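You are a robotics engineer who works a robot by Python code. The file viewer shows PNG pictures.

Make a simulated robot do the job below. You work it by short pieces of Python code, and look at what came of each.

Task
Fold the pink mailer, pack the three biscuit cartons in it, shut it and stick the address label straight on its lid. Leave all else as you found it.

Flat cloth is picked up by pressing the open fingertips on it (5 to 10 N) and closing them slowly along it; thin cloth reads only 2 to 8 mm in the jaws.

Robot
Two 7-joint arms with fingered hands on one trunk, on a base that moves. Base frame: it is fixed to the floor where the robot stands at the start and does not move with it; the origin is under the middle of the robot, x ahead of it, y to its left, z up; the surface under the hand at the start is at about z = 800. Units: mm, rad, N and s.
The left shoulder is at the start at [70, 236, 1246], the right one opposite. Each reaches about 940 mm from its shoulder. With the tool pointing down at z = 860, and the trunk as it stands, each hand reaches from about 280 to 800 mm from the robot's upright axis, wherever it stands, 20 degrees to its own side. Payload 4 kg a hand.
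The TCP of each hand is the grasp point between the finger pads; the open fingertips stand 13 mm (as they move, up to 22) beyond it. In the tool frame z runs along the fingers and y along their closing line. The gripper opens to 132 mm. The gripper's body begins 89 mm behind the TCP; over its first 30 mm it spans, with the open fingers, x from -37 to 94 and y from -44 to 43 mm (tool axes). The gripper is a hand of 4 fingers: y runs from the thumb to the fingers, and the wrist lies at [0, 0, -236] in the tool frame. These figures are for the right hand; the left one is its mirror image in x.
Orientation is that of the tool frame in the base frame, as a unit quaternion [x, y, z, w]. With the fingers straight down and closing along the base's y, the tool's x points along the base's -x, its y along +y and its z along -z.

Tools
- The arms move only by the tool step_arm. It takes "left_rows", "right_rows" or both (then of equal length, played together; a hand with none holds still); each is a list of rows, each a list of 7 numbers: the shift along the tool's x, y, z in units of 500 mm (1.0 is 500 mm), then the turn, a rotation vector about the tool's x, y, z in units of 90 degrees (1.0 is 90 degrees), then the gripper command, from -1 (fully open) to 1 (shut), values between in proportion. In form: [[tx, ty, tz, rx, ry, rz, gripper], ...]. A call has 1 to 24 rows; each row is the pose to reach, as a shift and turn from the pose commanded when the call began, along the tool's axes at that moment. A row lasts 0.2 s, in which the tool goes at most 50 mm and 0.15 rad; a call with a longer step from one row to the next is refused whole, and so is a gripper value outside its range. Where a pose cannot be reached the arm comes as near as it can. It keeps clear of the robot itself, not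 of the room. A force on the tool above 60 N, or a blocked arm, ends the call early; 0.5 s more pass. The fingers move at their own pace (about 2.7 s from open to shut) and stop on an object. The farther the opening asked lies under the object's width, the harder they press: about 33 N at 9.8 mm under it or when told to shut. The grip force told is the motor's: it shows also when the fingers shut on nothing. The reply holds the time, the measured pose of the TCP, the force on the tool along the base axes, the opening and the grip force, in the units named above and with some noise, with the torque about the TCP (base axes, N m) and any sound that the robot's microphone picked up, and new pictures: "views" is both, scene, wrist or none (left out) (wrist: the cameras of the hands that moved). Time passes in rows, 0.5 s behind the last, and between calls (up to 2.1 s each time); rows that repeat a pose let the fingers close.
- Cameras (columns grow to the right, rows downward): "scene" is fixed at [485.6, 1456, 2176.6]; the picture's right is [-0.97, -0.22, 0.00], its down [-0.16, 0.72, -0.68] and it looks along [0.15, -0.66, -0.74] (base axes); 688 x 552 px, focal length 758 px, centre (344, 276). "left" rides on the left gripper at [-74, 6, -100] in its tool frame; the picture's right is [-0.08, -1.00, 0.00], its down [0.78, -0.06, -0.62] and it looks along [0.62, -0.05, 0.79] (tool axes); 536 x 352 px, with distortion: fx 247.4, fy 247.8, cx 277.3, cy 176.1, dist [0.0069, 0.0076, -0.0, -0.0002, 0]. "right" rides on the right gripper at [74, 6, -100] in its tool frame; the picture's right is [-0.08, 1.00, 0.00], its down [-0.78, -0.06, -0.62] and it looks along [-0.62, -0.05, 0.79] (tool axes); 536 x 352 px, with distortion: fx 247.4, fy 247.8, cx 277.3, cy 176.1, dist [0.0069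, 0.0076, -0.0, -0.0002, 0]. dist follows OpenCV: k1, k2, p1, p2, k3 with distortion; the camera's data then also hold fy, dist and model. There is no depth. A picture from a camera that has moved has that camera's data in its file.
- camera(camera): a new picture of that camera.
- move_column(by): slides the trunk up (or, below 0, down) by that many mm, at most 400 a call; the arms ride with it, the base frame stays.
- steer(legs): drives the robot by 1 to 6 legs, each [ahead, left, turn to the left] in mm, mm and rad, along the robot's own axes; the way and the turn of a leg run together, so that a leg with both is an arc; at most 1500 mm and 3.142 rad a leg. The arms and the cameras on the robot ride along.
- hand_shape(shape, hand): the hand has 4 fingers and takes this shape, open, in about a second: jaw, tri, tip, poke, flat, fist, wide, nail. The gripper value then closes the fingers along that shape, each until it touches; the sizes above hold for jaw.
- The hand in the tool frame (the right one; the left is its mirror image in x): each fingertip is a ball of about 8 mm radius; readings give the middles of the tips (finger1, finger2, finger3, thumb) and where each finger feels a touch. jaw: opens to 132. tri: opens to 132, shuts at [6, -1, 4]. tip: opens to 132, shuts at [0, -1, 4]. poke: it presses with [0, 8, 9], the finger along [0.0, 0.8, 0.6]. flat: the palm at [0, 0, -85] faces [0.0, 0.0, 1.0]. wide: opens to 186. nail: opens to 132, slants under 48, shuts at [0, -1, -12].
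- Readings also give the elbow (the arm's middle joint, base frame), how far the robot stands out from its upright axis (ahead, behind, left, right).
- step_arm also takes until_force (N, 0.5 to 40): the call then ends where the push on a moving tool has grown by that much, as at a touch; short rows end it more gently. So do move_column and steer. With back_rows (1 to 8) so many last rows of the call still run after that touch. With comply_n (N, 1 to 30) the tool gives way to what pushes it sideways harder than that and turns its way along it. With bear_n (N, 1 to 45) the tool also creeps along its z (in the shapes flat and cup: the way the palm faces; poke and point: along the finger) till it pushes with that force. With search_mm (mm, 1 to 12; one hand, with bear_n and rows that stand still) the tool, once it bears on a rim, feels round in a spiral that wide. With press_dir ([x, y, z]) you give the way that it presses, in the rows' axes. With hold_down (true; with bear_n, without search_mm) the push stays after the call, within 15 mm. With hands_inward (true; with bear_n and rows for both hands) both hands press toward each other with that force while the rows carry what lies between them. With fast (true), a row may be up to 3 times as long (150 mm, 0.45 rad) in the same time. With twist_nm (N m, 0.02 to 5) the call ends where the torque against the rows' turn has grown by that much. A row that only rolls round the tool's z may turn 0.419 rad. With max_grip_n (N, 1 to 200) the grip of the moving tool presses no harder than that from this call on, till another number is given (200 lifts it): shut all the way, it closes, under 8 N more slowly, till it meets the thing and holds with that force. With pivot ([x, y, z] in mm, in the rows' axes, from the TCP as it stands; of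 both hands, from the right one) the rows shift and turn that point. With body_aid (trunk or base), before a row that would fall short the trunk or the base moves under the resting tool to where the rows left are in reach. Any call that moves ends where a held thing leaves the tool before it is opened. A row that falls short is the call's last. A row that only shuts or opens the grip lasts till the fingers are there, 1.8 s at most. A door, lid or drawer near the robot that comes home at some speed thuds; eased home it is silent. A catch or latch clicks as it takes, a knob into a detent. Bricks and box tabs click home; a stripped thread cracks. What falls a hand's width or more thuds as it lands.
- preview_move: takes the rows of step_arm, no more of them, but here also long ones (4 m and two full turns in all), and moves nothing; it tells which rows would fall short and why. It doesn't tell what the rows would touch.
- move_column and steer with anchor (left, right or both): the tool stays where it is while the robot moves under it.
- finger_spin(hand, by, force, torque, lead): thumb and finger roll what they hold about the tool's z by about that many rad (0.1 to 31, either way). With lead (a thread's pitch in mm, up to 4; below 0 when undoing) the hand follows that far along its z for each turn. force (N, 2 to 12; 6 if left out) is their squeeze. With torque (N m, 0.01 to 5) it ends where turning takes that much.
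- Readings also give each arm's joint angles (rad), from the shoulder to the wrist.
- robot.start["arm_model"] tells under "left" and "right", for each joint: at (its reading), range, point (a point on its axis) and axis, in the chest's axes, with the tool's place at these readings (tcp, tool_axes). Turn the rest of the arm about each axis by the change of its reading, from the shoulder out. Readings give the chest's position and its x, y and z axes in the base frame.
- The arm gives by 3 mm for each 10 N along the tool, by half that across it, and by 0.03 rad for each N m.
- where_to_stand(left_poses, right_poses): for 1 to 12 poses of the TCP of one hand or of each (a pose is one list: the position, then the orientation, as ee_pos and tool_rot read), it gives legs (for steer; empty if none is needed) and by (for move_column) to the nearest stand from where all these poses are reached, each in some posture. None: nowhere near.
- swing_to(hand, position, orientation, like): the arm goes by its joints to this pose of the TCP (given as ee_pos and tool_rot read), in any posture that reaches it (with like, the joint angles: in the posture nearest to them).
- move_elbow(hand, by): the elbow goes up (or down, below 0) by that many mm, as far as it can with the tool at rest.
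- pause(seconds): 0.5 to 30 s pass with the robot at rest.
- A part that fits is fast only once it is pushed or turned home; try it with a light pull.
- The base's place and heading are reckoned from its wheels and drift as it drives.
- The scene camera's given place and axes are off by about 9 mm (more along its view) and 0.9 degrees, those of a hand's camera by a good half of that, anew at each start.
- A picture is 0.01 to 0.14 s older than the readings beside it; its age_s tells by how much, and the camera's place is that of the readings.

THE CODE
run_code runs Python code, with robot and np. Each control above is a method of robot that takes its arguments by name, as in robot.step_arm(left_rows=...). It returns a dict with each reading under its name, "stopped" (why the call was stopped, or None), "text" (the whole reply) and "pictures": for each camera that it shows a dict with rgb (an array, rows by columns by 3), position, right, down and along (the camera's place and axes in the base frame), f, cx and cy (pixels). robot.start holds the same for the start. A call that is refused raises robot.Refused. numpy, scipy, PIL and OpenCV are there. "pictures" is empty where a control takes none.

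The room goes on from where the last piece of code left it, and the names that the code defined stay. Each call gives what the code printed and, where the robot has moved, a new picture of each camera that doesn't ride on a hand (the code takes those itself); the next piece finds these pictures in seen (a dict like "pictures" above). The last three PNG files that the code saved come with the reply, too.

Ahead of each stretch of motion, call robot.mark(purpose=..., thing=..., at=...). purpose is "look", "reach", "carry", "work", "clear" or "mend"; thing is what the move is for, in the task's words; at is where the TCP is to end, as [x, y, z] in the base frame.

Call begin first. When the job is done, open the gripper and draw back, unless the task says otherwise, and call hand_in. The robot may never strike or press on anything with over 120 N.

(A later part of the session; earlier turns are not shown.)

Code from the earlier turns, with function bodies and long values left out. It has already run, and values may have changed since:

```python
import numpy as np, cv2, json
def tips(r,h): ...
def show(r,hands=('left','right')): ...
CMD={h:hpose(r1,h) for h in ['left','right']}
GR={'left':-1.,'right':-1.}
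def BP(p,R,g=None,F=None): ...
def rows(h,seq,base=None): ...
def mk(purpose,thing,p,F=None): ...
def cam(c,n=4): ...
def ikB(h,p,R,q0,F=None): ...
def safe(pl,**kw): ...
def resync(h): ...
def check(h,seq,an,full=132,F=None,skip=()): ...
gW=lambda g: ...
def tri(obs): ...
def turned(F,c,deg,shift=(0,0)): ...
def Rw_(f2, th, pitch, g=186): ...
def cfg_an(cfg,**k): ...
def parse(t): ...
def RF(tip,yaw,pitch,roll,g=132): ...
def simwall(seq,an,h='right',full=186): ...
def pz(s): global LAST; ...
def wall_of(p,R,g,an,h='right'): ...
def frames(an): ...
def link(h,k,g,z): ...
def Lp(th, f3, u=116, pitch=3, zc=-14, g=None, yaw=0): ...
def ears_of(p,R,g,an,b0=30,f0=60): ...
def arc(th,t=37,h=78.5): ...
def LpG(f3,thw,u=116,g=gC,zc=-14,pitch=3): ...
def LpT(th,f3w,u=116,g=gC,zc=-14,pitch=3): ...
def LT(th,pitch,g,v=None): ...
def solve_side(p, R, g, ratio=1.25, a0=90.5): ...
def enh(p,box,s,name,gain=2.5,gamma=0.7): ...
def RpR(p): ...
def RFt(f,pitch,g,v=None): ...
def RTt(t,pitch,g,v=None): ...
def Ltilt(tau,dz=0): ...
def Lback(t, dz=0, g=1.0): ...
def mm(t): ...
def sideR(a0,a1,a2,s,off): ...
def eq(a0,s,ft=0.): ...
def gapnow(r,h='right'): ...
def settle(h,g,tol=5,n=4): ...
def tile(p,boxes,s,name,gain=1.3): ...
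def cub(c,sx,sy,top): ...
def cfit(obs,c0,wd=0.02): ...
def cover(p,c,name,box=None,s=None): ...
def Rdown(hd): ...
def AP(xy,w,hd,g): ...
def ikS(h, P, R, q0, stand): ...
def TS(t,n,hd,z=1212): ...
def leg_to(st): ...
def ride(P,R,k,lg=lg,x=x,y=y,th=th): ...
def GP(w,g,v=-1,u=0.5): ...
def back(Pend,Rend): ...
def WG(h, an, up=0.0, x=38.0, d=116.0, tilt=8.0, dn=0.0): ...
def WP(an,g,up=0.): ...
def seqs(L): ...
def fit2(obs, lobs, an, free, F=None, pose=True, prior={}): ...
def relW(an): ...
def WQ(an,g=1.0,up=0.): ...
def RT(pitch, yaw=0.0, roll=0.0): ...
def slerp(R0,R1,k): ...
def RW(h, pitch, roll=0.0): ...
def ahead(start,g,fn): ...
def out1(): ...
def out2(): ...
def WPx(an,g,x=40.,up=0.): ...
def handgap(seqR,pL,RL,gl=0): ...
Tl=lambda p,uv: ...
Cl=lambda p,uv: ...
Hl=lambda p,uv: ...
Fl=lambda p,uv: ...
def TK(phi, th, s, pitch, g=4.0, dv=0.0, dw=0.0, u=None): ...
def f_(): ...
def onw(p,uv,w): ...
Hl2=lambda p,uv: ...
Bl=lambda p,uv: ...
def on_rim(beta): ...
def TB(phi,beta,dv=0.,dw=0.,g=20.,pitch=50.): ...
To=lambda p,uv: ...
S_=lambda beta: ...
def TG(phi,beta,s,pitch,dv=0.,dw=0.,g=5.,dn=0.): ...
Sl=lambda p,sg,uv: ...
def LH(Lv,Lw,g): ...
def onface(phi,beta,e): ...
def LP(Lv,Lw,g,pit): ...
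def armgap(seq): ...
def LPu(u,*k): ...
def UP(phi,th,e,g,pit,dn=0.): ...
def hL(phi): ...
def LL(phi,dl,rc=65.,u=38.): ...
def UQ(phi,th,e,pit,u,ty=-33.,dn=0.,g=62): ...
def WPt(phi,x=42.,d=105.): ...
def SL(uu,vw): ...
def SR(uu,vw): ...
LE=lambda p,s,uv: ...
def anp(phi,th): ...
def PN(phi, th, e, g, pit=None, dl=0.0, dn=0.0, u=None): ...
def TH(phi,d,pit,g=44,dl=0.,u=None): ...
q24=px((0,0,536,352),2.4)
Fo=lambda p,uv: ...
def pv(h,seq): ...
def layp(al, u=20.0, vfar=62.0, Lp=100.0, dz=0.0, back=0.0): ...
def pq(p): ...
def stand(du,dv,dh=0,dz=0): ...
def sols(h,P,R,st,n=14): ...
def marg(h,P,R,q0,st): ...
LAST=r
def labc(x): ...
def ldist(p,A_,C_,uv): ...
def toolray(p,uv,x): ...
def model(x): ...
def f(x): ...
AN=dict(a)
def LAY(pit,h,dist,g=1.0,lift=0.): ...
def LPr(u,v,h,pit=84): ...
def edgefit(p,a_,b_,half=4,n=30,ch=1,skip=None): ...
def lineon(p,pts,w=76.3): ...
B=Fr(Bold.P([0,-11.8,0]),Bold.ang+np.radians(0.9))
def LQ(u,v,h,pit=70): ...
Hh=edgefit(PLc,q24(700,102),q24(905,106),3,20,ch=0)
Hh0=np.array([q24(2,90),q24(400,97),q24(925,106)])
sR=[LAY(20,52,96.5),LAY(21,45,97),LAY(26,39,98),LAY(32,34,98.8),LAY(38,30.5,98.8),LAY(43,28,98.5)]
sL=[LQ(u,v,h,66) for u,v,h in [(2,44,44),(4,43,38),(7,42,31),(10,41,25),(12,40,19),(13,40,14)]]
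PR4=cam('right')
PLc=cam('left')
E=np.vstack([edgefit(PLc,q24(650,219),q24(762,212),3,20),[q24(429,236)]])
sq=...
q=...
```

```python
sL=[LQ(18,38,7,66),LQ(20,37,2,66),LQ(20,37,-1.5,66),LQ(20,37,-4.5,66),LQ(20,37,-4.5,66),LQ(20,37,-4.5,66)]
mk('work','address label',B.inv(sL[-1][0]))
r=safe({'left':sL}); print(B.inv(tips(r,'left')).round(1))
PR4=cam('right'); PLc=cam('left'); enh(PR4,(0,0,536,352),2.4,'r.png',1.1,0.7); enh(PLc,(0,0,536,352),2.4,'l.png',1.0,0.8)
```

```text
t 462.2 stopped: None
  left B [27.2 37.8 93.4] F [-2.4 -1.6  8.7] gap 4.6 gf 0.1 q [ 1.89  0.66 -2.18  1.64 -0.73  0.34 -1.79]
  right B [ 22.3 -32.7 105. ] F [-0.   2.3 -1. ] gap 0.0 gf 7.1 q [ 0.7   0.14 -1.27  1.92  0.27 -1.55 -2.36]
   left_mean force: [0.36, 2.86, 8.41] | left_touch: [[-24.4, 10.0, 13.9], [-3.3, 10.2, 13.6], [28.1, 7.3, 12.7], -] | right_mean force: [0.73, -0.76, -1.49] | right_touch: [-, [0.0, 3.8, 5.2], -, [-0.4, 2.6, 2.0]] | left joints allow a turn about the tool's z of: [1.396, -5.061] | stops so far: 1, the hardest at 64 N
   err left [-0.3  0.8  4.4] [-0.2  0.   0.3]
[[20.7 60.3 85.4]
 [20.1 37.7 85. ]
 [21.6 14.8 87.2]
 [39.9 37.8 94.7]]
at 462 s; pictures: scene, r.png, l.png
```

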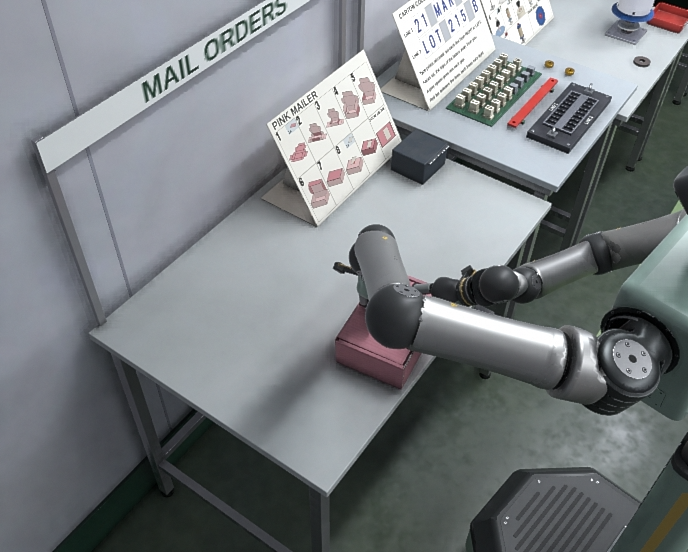

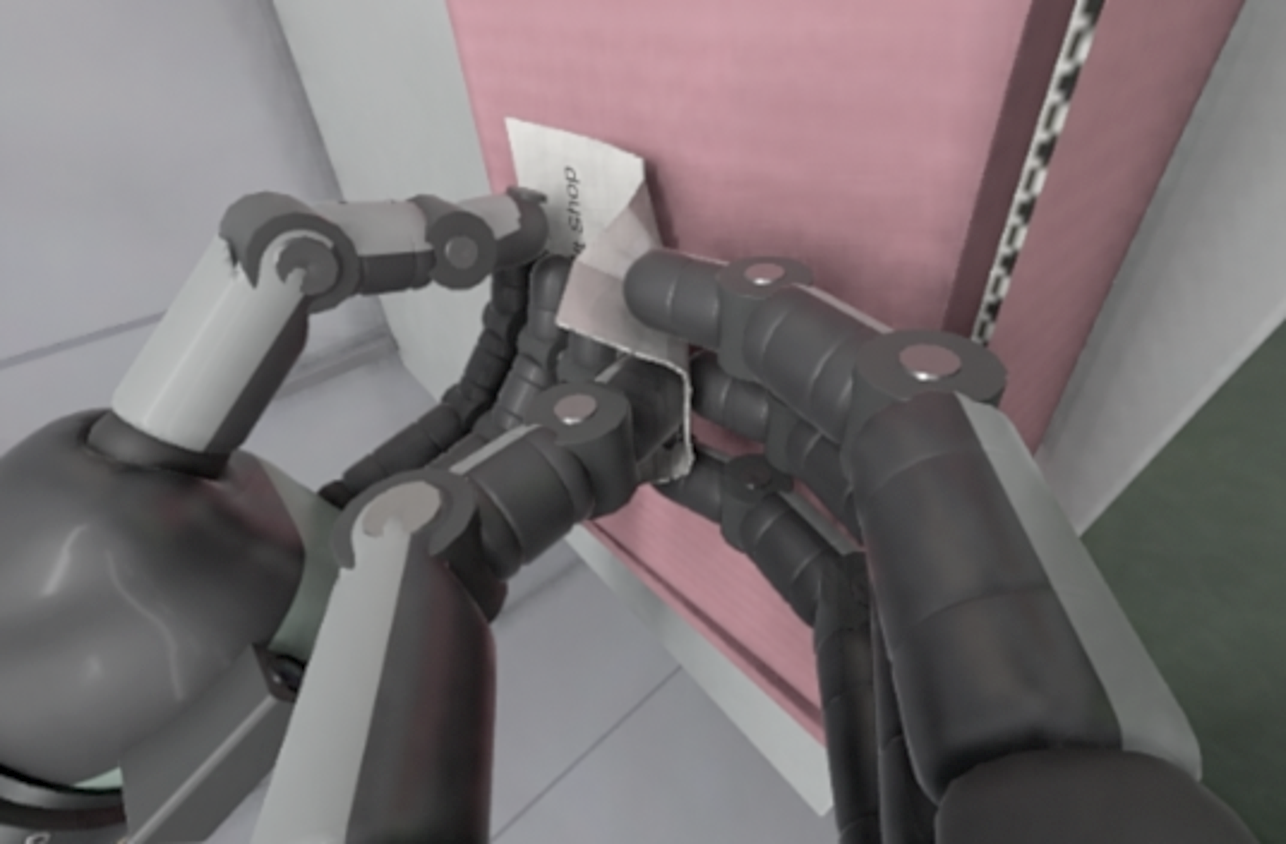

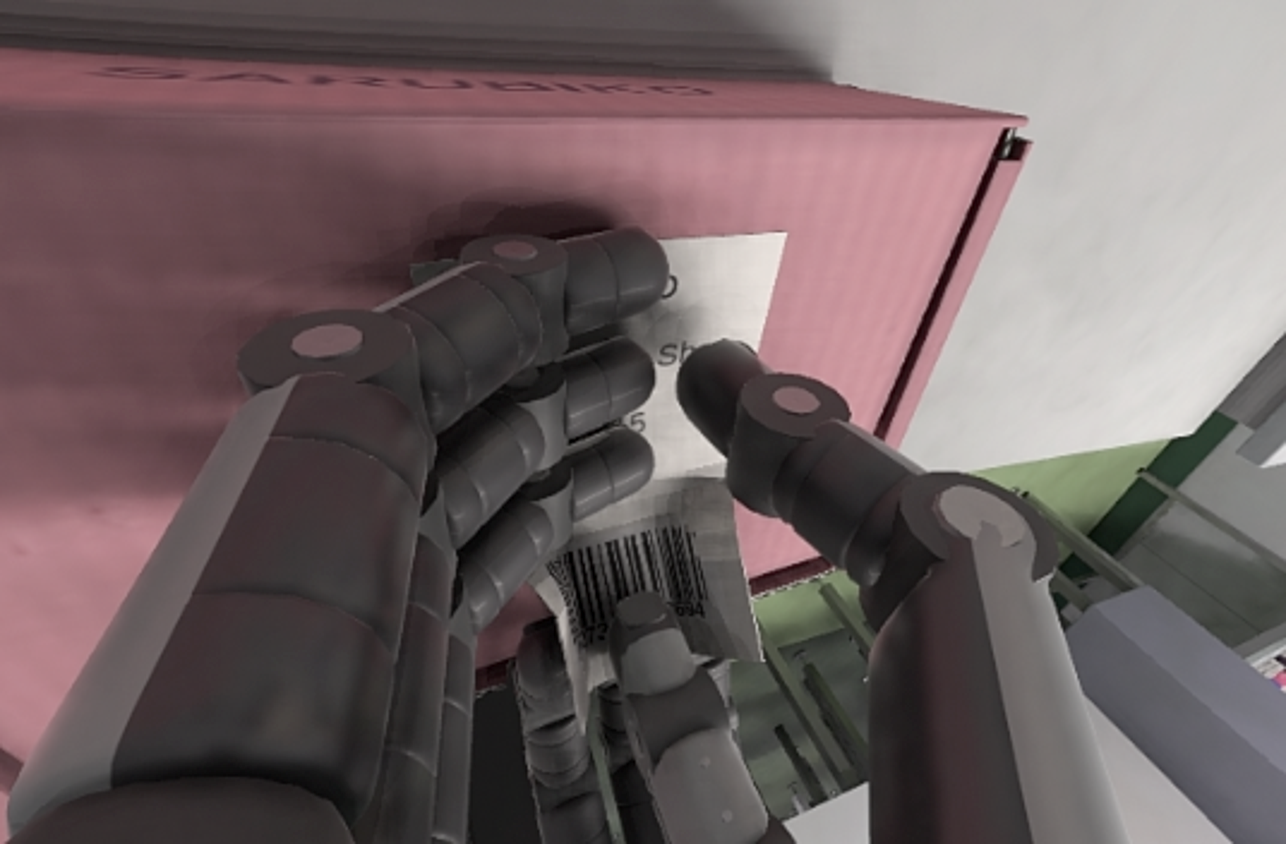

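```python
sR=[LAY(47,26,96.5),LAY(52,24,96,gW(6),1.5),LAY(57,22.5,96,gW(13),4),LAY(62,21.5,96,gW(13),5),LAY(62,21.5,96,gW(13),5),LAY(62,21.5,96,gW(13),5)]
sL=[LQ(20,37,h,66) for h in (-5,-6,-7,-8,-8,-8)]
pa=LQ(20,37,0,66)
print(check('right',sR,AN,186)[:2],[handgap([x],pa[0],pa[1],5)[0] for x in sR[2:4]])
mk('work','address label',B.inv(sR[-1][0]))
r=safe({'left':sL,'right':sR}); print(B.inv(tips(r,'left')).round(1),'\n',B.inv(tips(r,'right')).round(1))
PR4=cam('right'); PLc=cam('left'); enh(PR4,(0,0,536,352),2.4,'r.png',1.1,0.7); enh(PLc,(0,0,536,352),2.4,'l.png',1.0,0.8)
```

```text
[(1, 4.6, 'lid', 'f1dip'), (0, 4.7, 'lid', 'f1dip')] [(np.float64(16.6), 0, 'thtip', 'f3tip'), (np.float64(14.1), 0, 'thtip', 'f3tip')]
t 463.9 stopped: None
  left B [27.2 36.2 93.3] F [-2.  -1.1 15.6] gap 5.1 gf 0.1 q [ 1.91  0.65 -2.2   1.65 -0.71  0.34 -1.78]
  right B [ 20.9 -26.4  99.6] F [-1.1  3.2 -0.7] gap 15.5 gf 0.0 q [ 0.54 -0.15 -0.87  1.74  0.16 -1.79 -2.68]
   left_mean force: [-0.44, 2.97, 14.92] | left_touch: [[-24.3, 11.5, 12.3], [-4.1, 10.6, 13.2], [21.2, 10.4, 14.3], -] | right_mean force: [0.99, -0.76, -0.46] | right_touch: [-, [0.1, 17.6, 2.2], -, -] | left joints allow a turn about the tool's z of: [1.396, -5.061] | right joints allow a turn about the tool's z of: [6.283, -0.349] | stops so far: 1, the hardest at 64 N
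   err left [-0.3 -0.8  7.8] [ 0.1 -0.1  0.1]
   err right [-0.8  0.6 -0.4] [ 0.4 -0.1 -0.2]
[[20.8 58.7 85.4]
 [20.1 36.1 84.8]
 [20.  13.6 84.5]
 [39.9 36.1 94.6]] 
 [[ 44.7 -36.6  88.7]
 [ 21.  -44.7  84.7]
 [ -1.6 -36.7  88.9]
 [ 20.8 -11.8 104.2]]
at 464 s; pictures: scene, r.png, l.png
```

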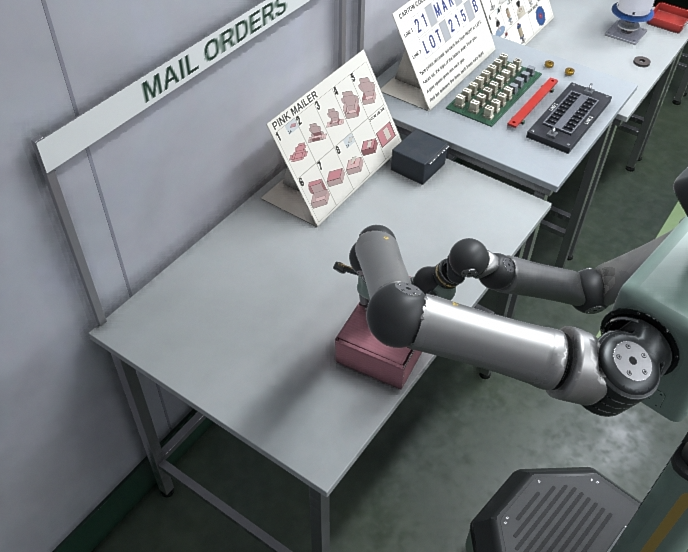

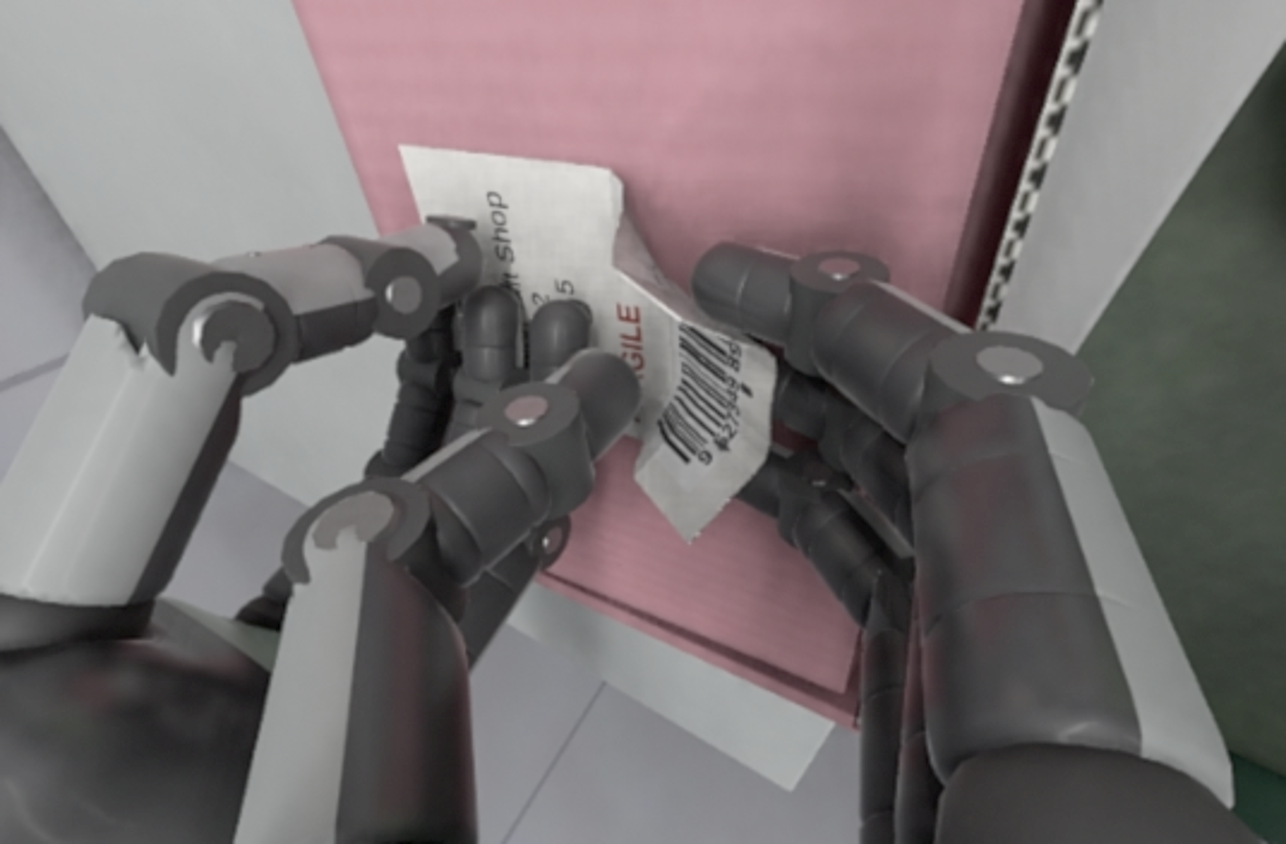

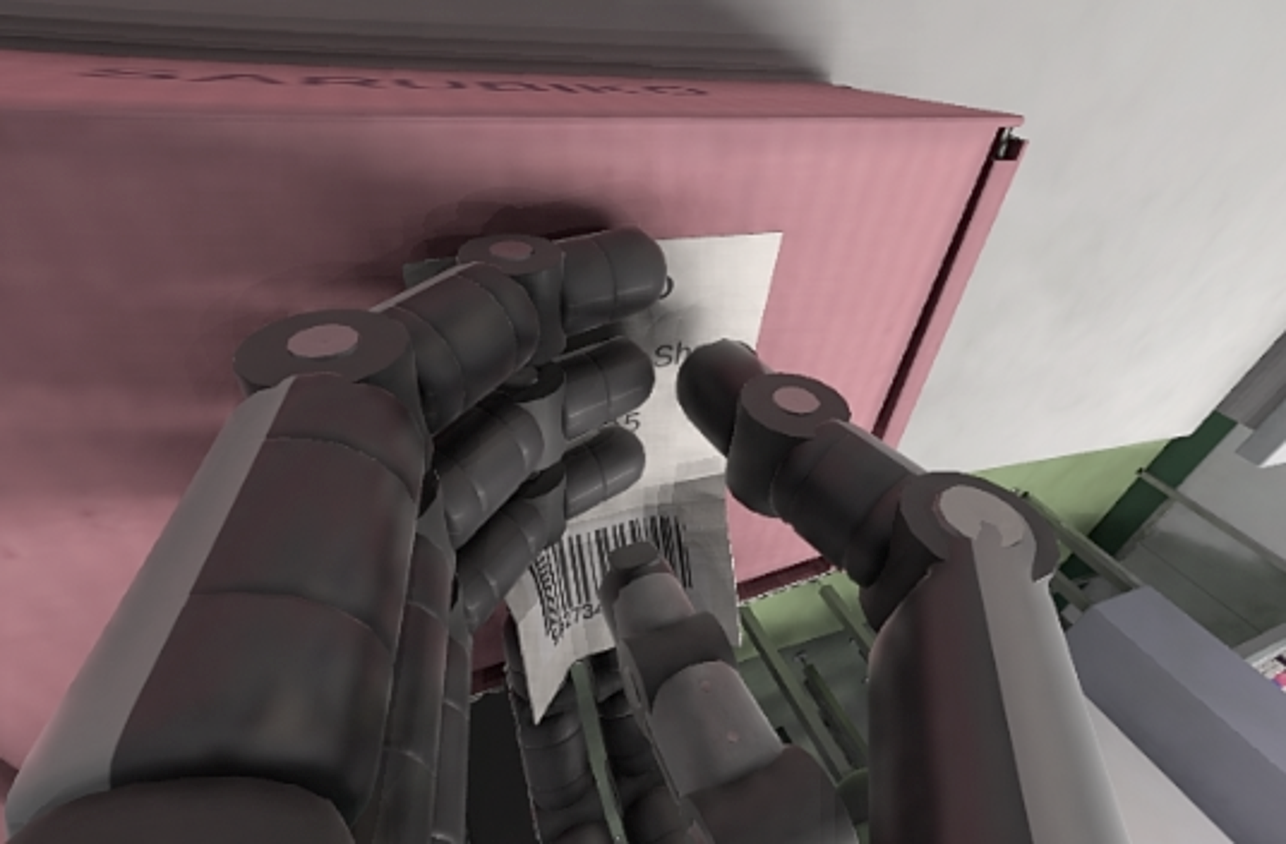

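```python
sR=[LAY(62,22.5,96+d,gW(13),5) for d in (2,4,7,10,14,18,22)]
mk('work','address label',B.inv(sR[-1][0]))
r=safe({'right':sR},until_force=6); print(B.inv(tips(r,'left')).round(1),'\n',B.inv(tips(r,'right')).round(1),r['right_fingertips'])
PR4=cam('right'); PLc=cam('left'); enh(PR4,(0,0,536,352),2.4,'r.png',1.1,0.7); enh(PLc,(0,0,536,352),2.4,'l.png',1.0,0.8)
```

```text
t 466.3 stopped: None
  left B [27.7 36.2 93.8] F [-2.  -2.  14.6] gap 5.1 gf 0.0 q [ 1.91  0.65 -2.2   1.65 -0.71  0.34 -1.78]
  right B [ 22.1 -48.6 102. ] F [-0.8 -0.5  0.9] gap 13.6 gf 0.0 q [ 0.52 -0.12 -0.91  1.82  0.16 -1.83 -2.64]
   left_touch: [[-23.9, 10.9, 13.4], [-2.6, 10.5, 14.2], [21.6, 11.0, 13.7], -] | right joints allow a turn about the tool's z of: [6.283, -0.524] | stops so far: 1, the hardest at 64 N
   err right [-0.1  0.4  1. ] [ 0.3 -0.2 -0.3]
[[20.  60.  85.3]
 [20.6 36.1 85.3]
 [19.6 12.5 85.1]
 [40.4 36.1 95.1]] 
 [[ 45.1 -59.5  91.4]
 [ 22.1 -59.6  90.4]
 [ -0.5 -58.9  91.4]
 [ 22.4 -33.  107. ]] [[22.9, 14.9, 4.1], [-0.1, 15.2, 5.0], [-22.7, 13.8, 4.6], [0.6, -16.1, 3.0]]
at 466 s; pictures: scene, r.png, l.png
```

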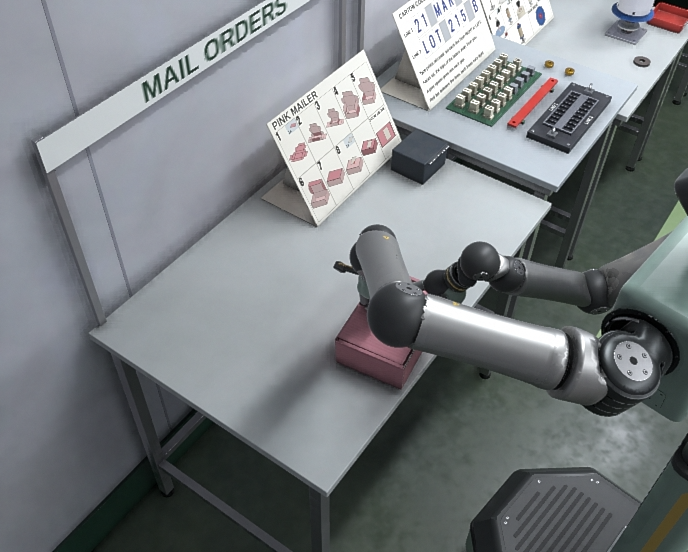

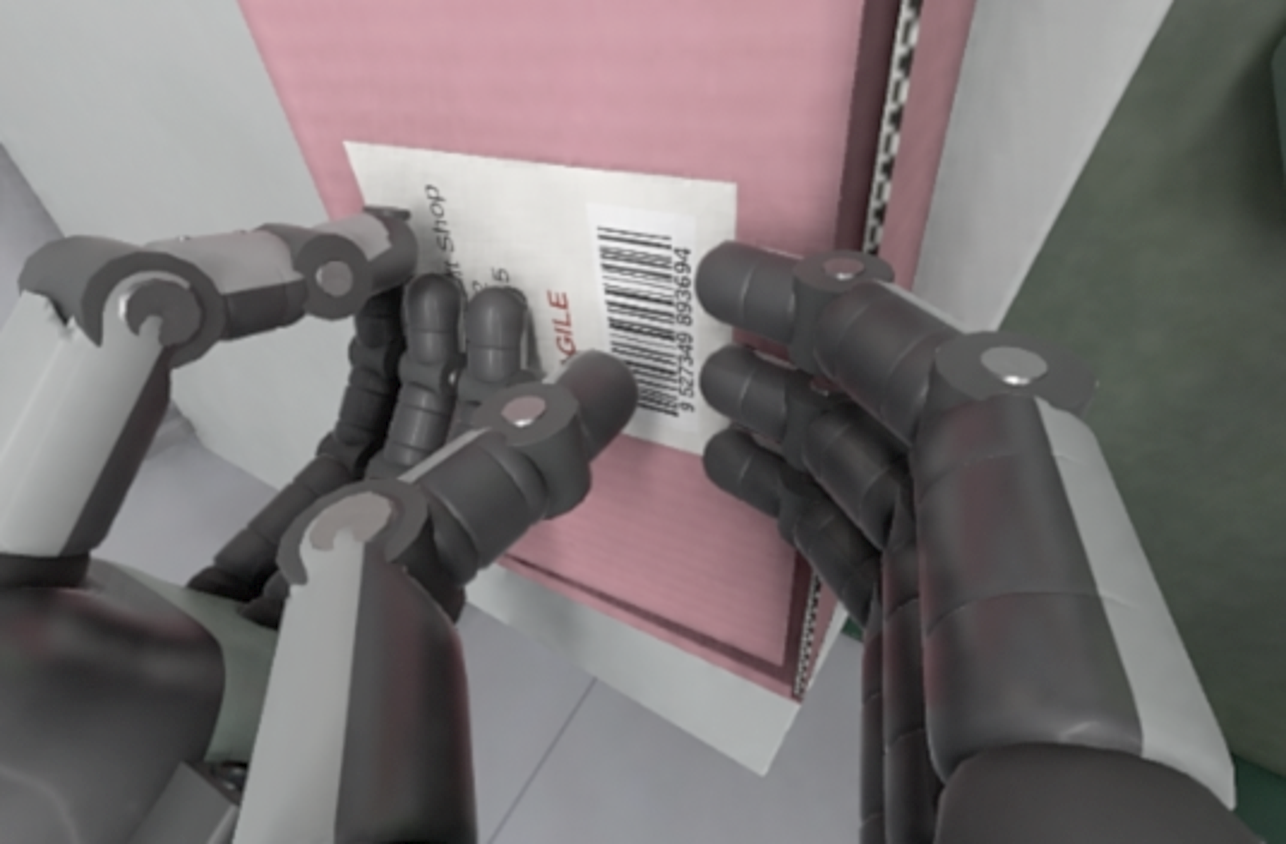

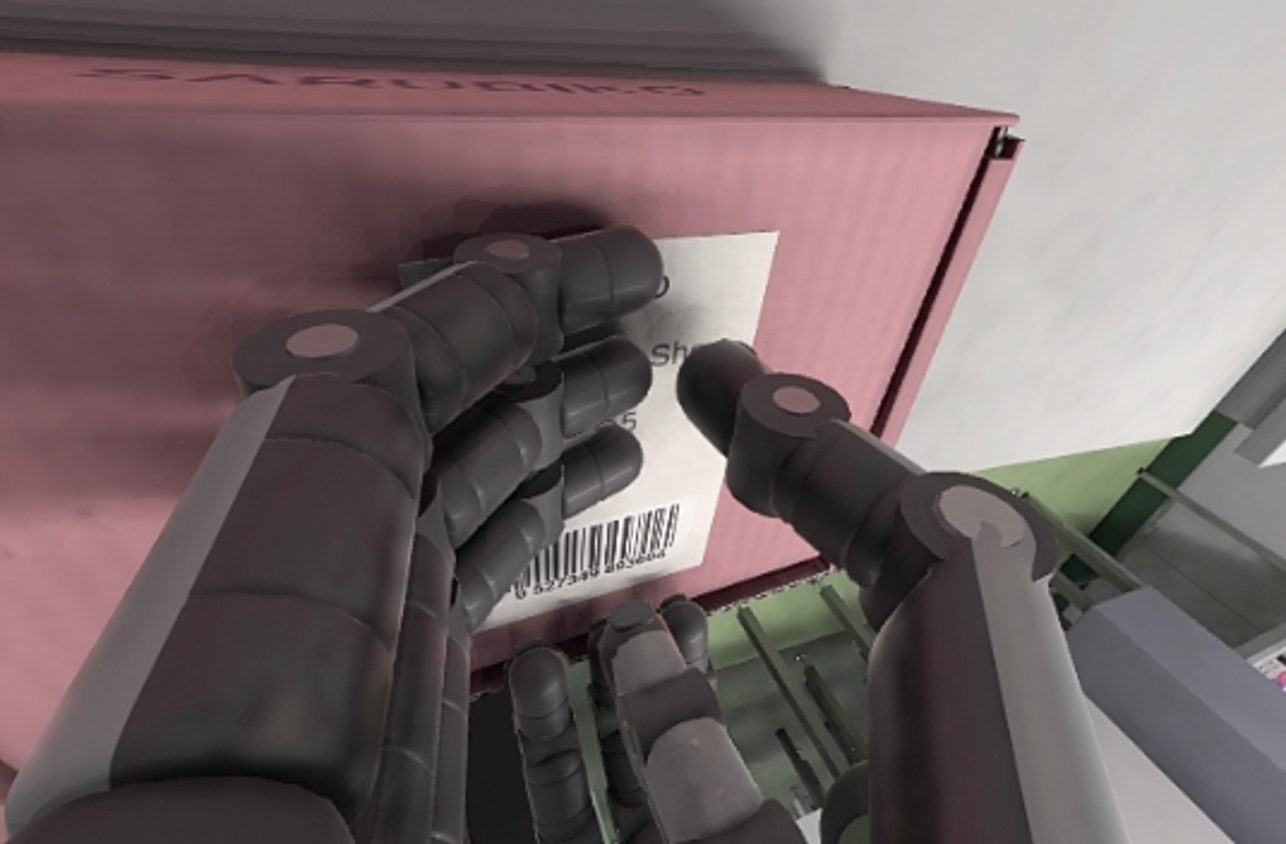

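```python
cs=[onw(PR4,q24(*uv),76).round(1) for uv in [(343,141),(737,183)]]+[onw(PLc,q24(*uv),76.3).round(1) for uv in [(779,231),(700,565),(398,264)]]; print(cs)
def lidw(v): return 75.0+(v+71)/155*1.4
def RP(u,v,h,pit=68,g=5): R=RW('right',pit,90); return BP(np.array([u,v,lidw(v)+8.6+h])-R@np.array([0,8+g/2,5.]),R,gW(g))
loop=[(11,12),(11,-46),(32,-46),(32,60),(11,60),(11,14)]
for ul,vl in [(-88,10),(-88,35),(-80,-20)]:
    p=LQ(ul,vl,0,66); print(ul,vl,min(handgap([RP(u,v,0)],p[0],p[1],5)[0] for u in (11,32) for v in range(-46,61,10)))
print(check('right',[RP(u,v,0) for u,v in loop],AN,186)[:2])
print(robot.preview_move(right_rows=rows('right',[RP(u,v,-4) for u,v in loop]))['text'][:300])
q=np.array(LAST['right_joint angles'])
for u,v in loop:
    p,R,g=RP(u,v,0); q,e,er,pts_=ikB('right',B.inv(p),B.R.T@R,q); print(q.round(2),pts_[3].round(0),round(e,1))
```

```text
[array([59.1, 62.7, 76. ]), array([ 58.1, -53.5,  76. ]), array([61.5, 62.2, 76.3]), array([ 56.4, -48.2,  76.3]), array([-15.1,  62.5,  76.3])]
-88 10 (np.float64(23.2), 0, 'f3prox', 'thpip')
-88 35 (np.float64(28.2), 0, 'box', 'palm')
-80 -20 (np.float64(14.8), 0, 'f3prox', 'thpip')
[(3, 0.4, 'lid', 'f1tip'), (4, 0.4, 'lid', 'f1tip')]
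right hand would fall short: row 1, 4, 5, 6 (row 1: the arm would meet the robot's body; short by 35.0 mm and 0.052 rad; another posture of the arm reaches the last pose; with body_aid the robot looks for a place from which the rows are in reach)
right fingertips at the last pose, as now bent (base 
[ 0.61 -0.33 -0.64  1.43 -0.19 -1.76 -2.51] [ 175. -350.  161.] 0.0
[ 0.48 -0.27 -0.72  1.66 -0.17 -1.86 -2.49] [ 185. -384.  131.] 0.0
[ 0.47 -0.25 -0.68  1.7  -0.18 -1.87 -2.53] [ 191. -389.  125.] 0.0
[ 0.73 -0.36 -0.48  1.22 -0.49 -1.67 -2.33] [ 177. -319.  193.] 0.0
[ 0.74 -0.38 -0.55  1.19 -0.32 -1.65 -2.43] [ 170. -318.  196.] 0.1
[ 0.61 -0.35 -0.58  1.41 -0.38 -1.76 -2.38] [ 170. -348.  164.] 0.0
at 466 s; pictures: scene
```

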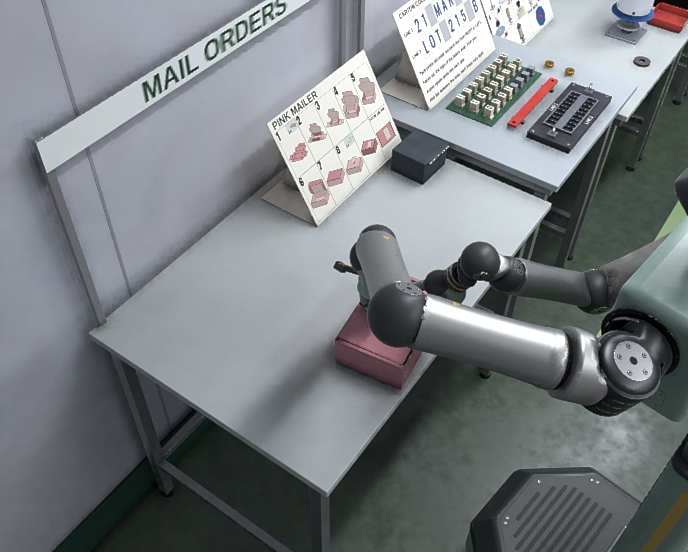

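```python
sL=[LQ(u,v,h,66) for u,v,h in [(20,37,3),(12,36,12),(-15,33,15),(-50,29,14),(-76,26,9),(-85,25,3),(-86,25,-3),(-86,25,-8),(-86,25,-10),(-86,25,-10)]]
cR=(CMD['right'][0],CMD['right'][1],GR['right'])
sR=[cR,cR,RP(21,-57,9,63,10),RP(19,-45,11,64,7),RP(17,-28,11,66,5),RP(15,-10,10,67,5),RP(13,4,8,68,5),RP(13,11,4,68,5),RP(13,12,-1,68,5),RP(13,12,-4,68,5)]
print([handgap([x],y[0],y[1],5)[0][0] for x,y in zip(sR,sL)])
mk('work','address label',B.inv(sR[-1][0]))
r=safe({'left':sL,'right':sR}); print(B.inv(tips(r,'left')).round(1),'\n',B.inv(tips(r,'right')).round(1))
PR4=cam('right'); PLc=cam('left'); enh(PR4,(0,0,536,352),2.4,'r.png',1.1,0.7); enh(PLc,(0,0,536,352),2.4,'l.png',1.0,0.8)
```

```text
[np.float64(32.5), np.float64(30.1), np.float64(36.9), np.float64(35.1), np.float64(43.3), np.float64(46.9), np.float64(41.2), np.float64(38.1), np.float64(36.8), np.float64(36.1)]
Traceback (most recent call last):
  File "code361", line 7, in <module>
    r=safe({'left':sL,'right':sR}); print(B.inv(tips(r,'left')).round(1),'\n',B.inv(tips(r,'right')).round(1))
  File "code44", line 12, in safe
    if 'every row is in reach' not in t: raise RuntimeError(t)
                                         ^^^^^^^^^^^^^^^^^^^^^
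RuntimeError: right hand would fall short: row 7, 8, 9, 10 (row 7: the arm would meet the robot's body; short by 13.0 mm and 0.017 rad; another posture of the arm reaches the last pose; with body_aid the robot looks for a place from which the rows are in reach)
left fingertips at the last pose, as now bent (base frame): [[670.0, 441.0, 875.0], [648.0, 446.0, 875.0], [626.0, 452.0, 875.0], [644.0, 427.0, 886.0]]
right fingertips at the last pose, as now bent (base frame): [[603.0, 332.0, 879.0], [609.0, 354.0, 879.0], [615.0, 376.0, 879.0], [636.0, 347.0, 893.0]]
at 466 s; pictures: scene
```

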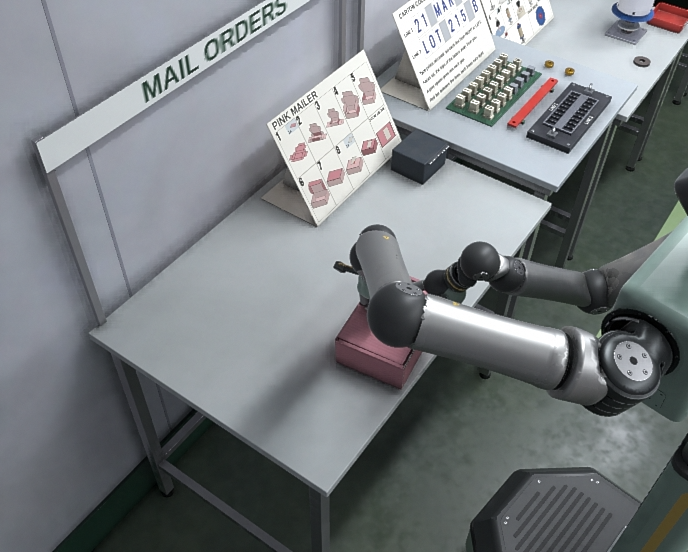

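```python
sR=[cR,cR,cR,cR,RP(21,-57,8,63,10),RP(20,-52,10,64,7),RP(18,-45,11,65,5),RP(17,-38,11,66,5),RP(16,-31,11,66,5),RP(16,-26,11,66,5)]
r=safe({'left':sL,'right':sR}); print(B.inv(tips(r,'left')).round(1),'\n',B.inv(tips(r,'right')).round(1))
loop=[(13,12),(13,-46),(31,-46),(31,58),(13,58),(13,14)]
print(robot.preview_move(right_rows=rows('right',[RP(u,v,-4) for u,v in loop]))['text'][:300])
PR4=cam('right'); PLc=cam('left'); enh(PR4,(0,0,536,352),2.4,'r.png',1.1,0.7); enh(PLc,(0,0,536,352),2.4,'l.png',1.0,0.8)
```

```text
t 468.8 stopped: None
  left B [-80.9  25.8  90.4] F [-4.9 -1.6 15.6] gap 4.4 gf 0.1 q [ 1.9   0.94 -2.16  1.75 -0.84  0.32 -2.  ]
  right B [ 16.2 -17.9 104. ] F [-0.  -0.2  0.7] gap 4.2 gf 0.1 q [ 0.57 -0.21 -0.84  1.64  0.2  -1.83 -2.73]
   left_touch: [[-23.7, 9.9, 10.2], [-2.3, 9.4, 12.7], [21.1, 10.3, 12.8], -] | left joints allow a turn about the tool's z of: [1.047, -5.236] | right joints allow a turn about the tool's z of: [6.283, 0.0] | stops so far: 1, the hardest at 64 N
   err left [-2.5  0.8  6.9] [0.2 0.1 0.2]
   err right [0.2 0.5 0.2] [ 0.3 -0.4 -0.1]
[[-86.8  49.5  83.5]
 [-86.8  25.1  83.7]
 [-87.4   2.7  83.2]
 [-68.2  25.8  91.7]] 
 [[ 39.4 -25.6  95.7]
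 [ 16.3 -24.8  95.2]
 [ -6.9 -25.6  94.1]
 [ 15.6  -5.5 105.6]]
right hand would fall short: row 1, 4, 5, 6 (row 1: the arm would meet the robot's body; short by 21.0 mm and 0.017 rad; another posture of the arm reaches the last pose; with body_aid the robot looks for a place from which the rows are in reach)
right fingertips at the last pose, as now bent (base
at 469 s; pictures: scene, r.png, l.png
```

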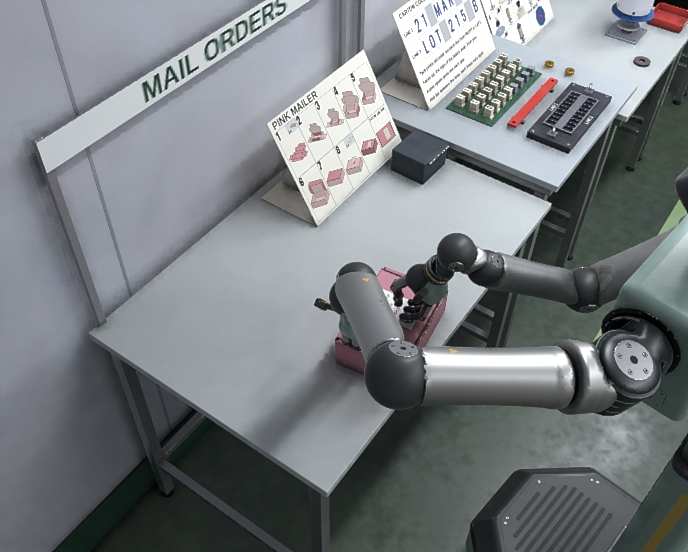

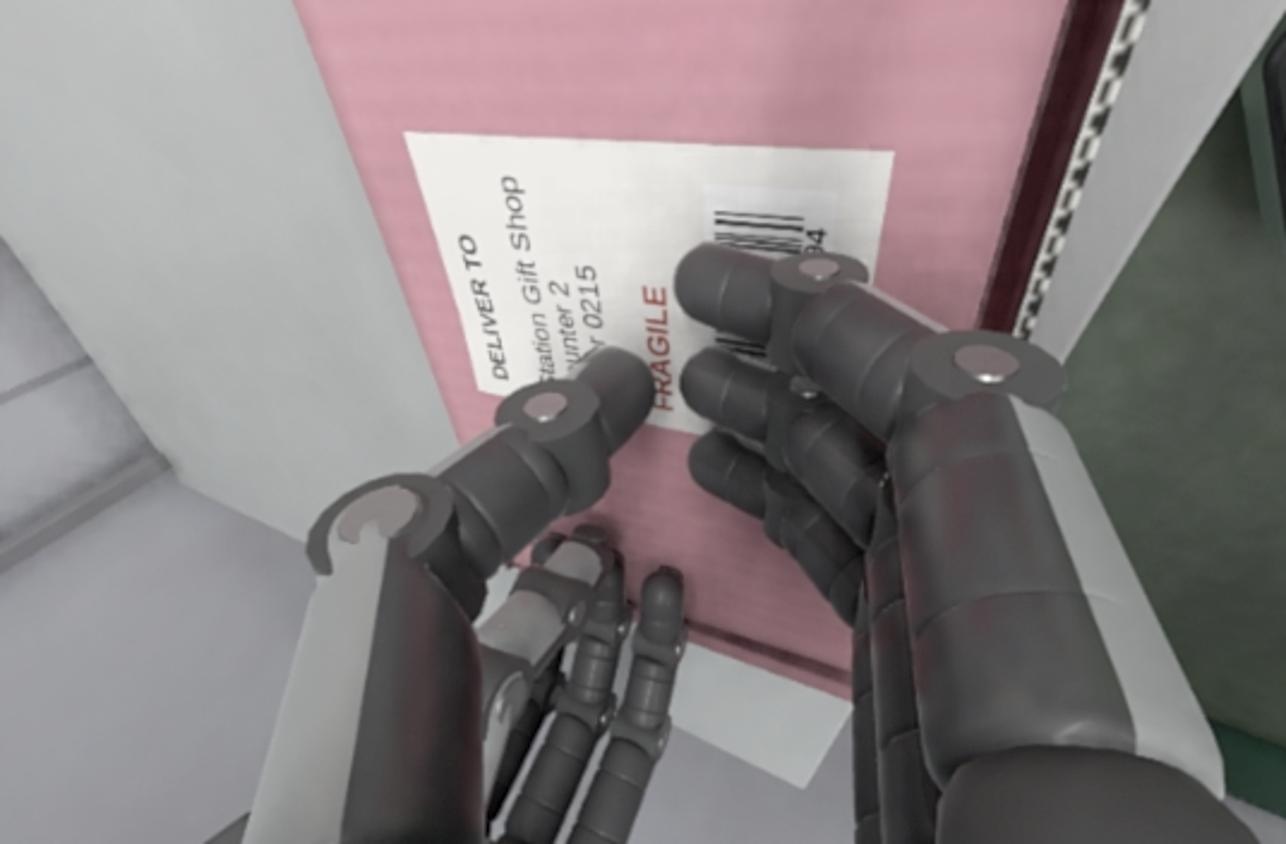

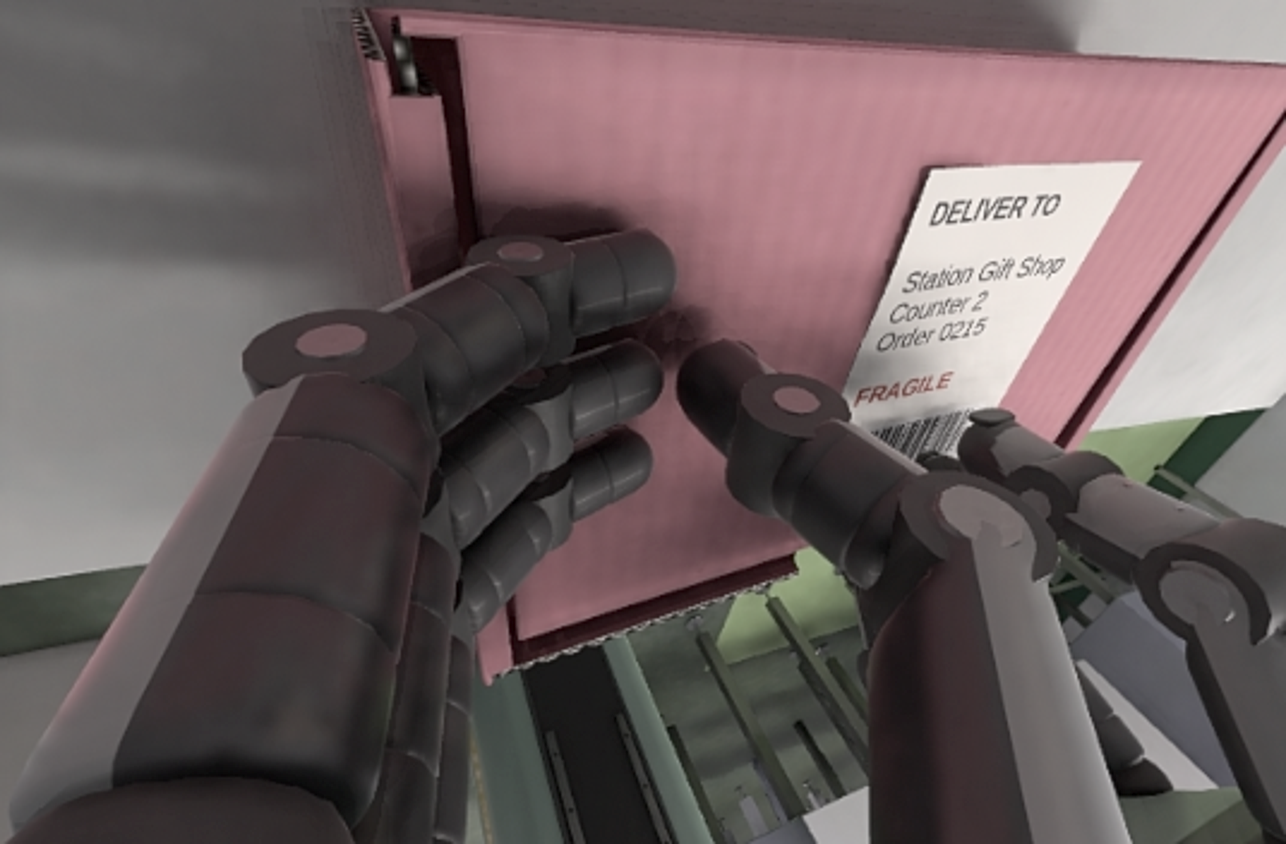

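```python
print(B.inv(np.array(LAST['right_elbow'])).round(0))
mk('reach','address label',B.inv(RP(13,12,0)[0]))
r=robot.move_elbow(hand='right',by=230); LAST=r; show(r); print(B.inv(np.array(r['right_elbow'])).round(0))
for h in ('left','right'):
    old=B.inv(CMD[h][0]); resync(h); print(h,old.round(1),B.inv(CMD[h][0]).round(1))
print(robot.preview_move(right_rows=rows('right',[RP(u,v,-4) for u,v in loop]))['text'][:300])
```

```text
[ 207. -363.  144.]
t 469.8 stopped: None
  left B [-80.5  25.2  91.8] F [-2.8 -1.3 18.4] gap 4.7 gf 0.0 q [ 1.91  0.94 -2.16  1.76 -0.84  0.32 -2.  ]
  right B [ 16.8 -17.7 103.2] F [ 0.3 -0.   0.1] gap 4.2 gf 0.0 q [ 0.61 -0.19 -0.91  1.63  0.41 -1.84 -2.86]
   left_touch: [[-26.1, 8.8, 12.9], [-3.4, 9.9, 13.0], [19.9, 10.2, 13.1], -] | right hand out of reach, approached as far as the arm can: row 1 | stops so far: 1, the hardest at 64 N
[ 215. -353.  149.]
left [-78.4  25.   83.5] [-78.5  24.7  83.6]
right [ 16.  -18.4 103.8] [ 16.2 -17.7 104. ]
right hand would fall short: row 1, 4, 5, 6 (row 1: the arm would meet the robot's body; short by 27.0 mm and 0.035 rad; another posture of the arm reaches the last pose; with body_aid the robot looks for a place from which the rows are in reach)
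right fingertips at the last pose, as now bent (base
at 470 s; pictures: scene
```

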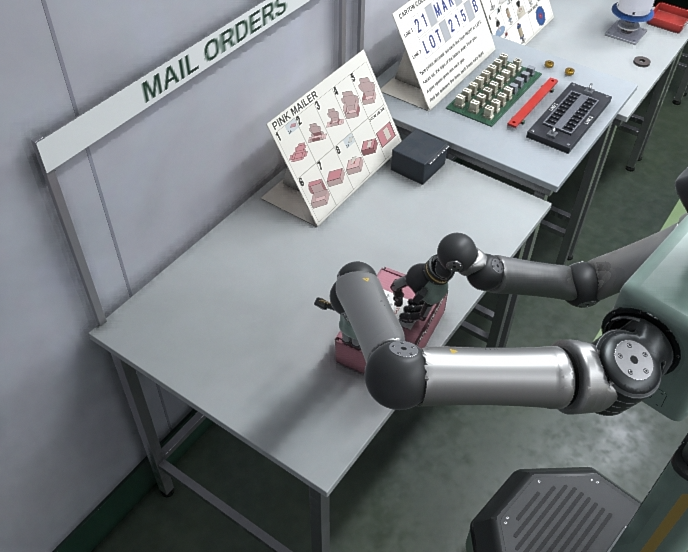

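```python
for pit in (64,60,56,52,48):
    sq=[RP(16,-26,11,(66+pit)/2)]+[RP(u,v,0,pit) for u,v in [(13,-14),(13,-46),(31,-46),(31,-14),(31,10),(31,35),(31,58),(13,58),(13,10)]]
    print(pit,robot.preview_move(right_rows=rows('right',sq))['text'].split('\n')[0][:150],check('right',sq[1:2],AN,186))
```

```text
64 right hand would fall short: row 7, 8, 9, 10 (row 7: the arm would meet the robot's body; short by 26.0 mm and 0.0 rad; another posture of the arm rea [(0, 0.5, 'lid', 'f1tip')]
60 right hand would fall short: row 8, 9 (row 8: the arm would meet the robot's body; short by 17.0 mm and 0.0 rad; another posture of the arm reaches th [(0, 0.5, 'lid', 'f1tip')]
56 every row is in reach [(0, -0.6, 'lid', 'f1dip')]
52 every row is in reach [(0, -2.0, 'lid', 'f3dip')]
48 every row is in reach [(0, -3.5, 'lid', 'f1dip')]
at 470 s; pictures: scene
```

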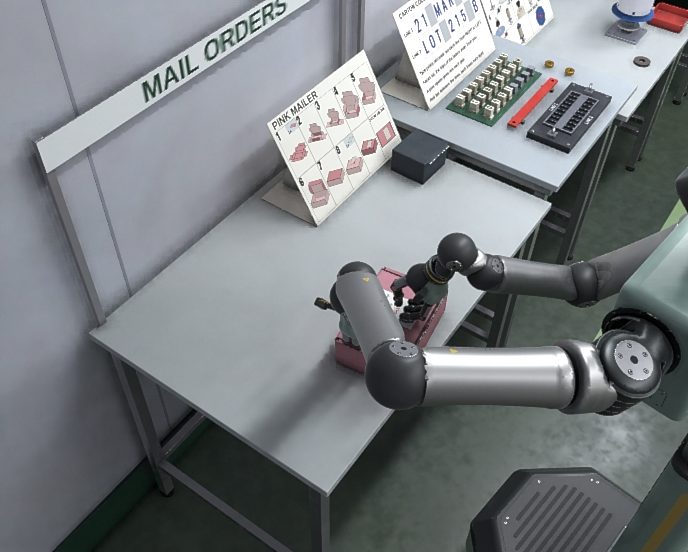

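```python
def RB(u,v,h): pit=float(np.interp(v,[-47,10,74],[62,58,54])); return RP(u,v,h+max(0,(57.5-pit)*0.35),pit)
s1=[RP(15,-15,11,63),RP(14,-2,9,60),RB(13,8,4),RB(13,10,-1),RB(13,9,-4.5)]+[RB(13,v,-4.5) for v in (2,-8,-19,-30,-40,-47)]
s2=[RB(22,-47,-4.5),RB(31,-47,-4.5)]+[RB(31,v,-4.5) for v in np.linspace(-38,74,10)]+[RB(22,75,-4.5),RB(13,74,-4.5)]+[RB(13,v,-4.5) for v in np.linspace(64,8,6)]
print(robot.preview_move(right_rows=rows('right',s1[::2]+s2[::2]+s2[11:14]))['text'].split('\n')[0][:200])
mk('work','address label',B.inv(s1[-1][0]))
r=safe({'right':s1}); print(B.inv(tips(r,'right')).round(1))
PR4=cam('right'); PLc=cam('left'); enh(PR4,(0,0,536,352),2.4,'r.png',1.1,0.7); enh(PLc,(0,0,536,352),2.4,'l.png',1.0,0.8)
```

```text
every row is in reach
t 472.5 stopped: None
  left B [-77.9  25.   91.9] F [-2.2 -1.5 20.6] gap 4.5 gf 0.0 q [ 1.91  0.94 -2.16  1.76 -0.84  0.32 -2.  ]
  right B [ 13.4 -39.7  91.7] F [-0.2  1.4  5.6] gap 3.6 gf 0.0 q [ 0.53 -0.13 -0.93  1.76  0.18 -1.78 -2.62]
   left_touch: [[-25.7, 10.0, 14.2], [-3.2, 10.1, 12.8], [19.1, 9.9, 13.8], -] | right_touch: [[22.6, 14.0, 12.9], [-0.3, 14.2, 12.1], [-23.1, 13.8, 11.8], -] | right joints allow a turn about the tool's z of: [6.283, -0.524] | stops so far: 1, the hardest at 64 N
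   err right [0.4 0.3 3. ] [ 0.3 -0.2 -0.2]
[[ 36.4 -46.9  81.7]
 [ 13.5 -46.   82.4]
 [ -9.8 -46.5  83.2]
 [ 12.8 -27.4  94.1]]
at 472 s; pictures: scene, r.png, l.png
```

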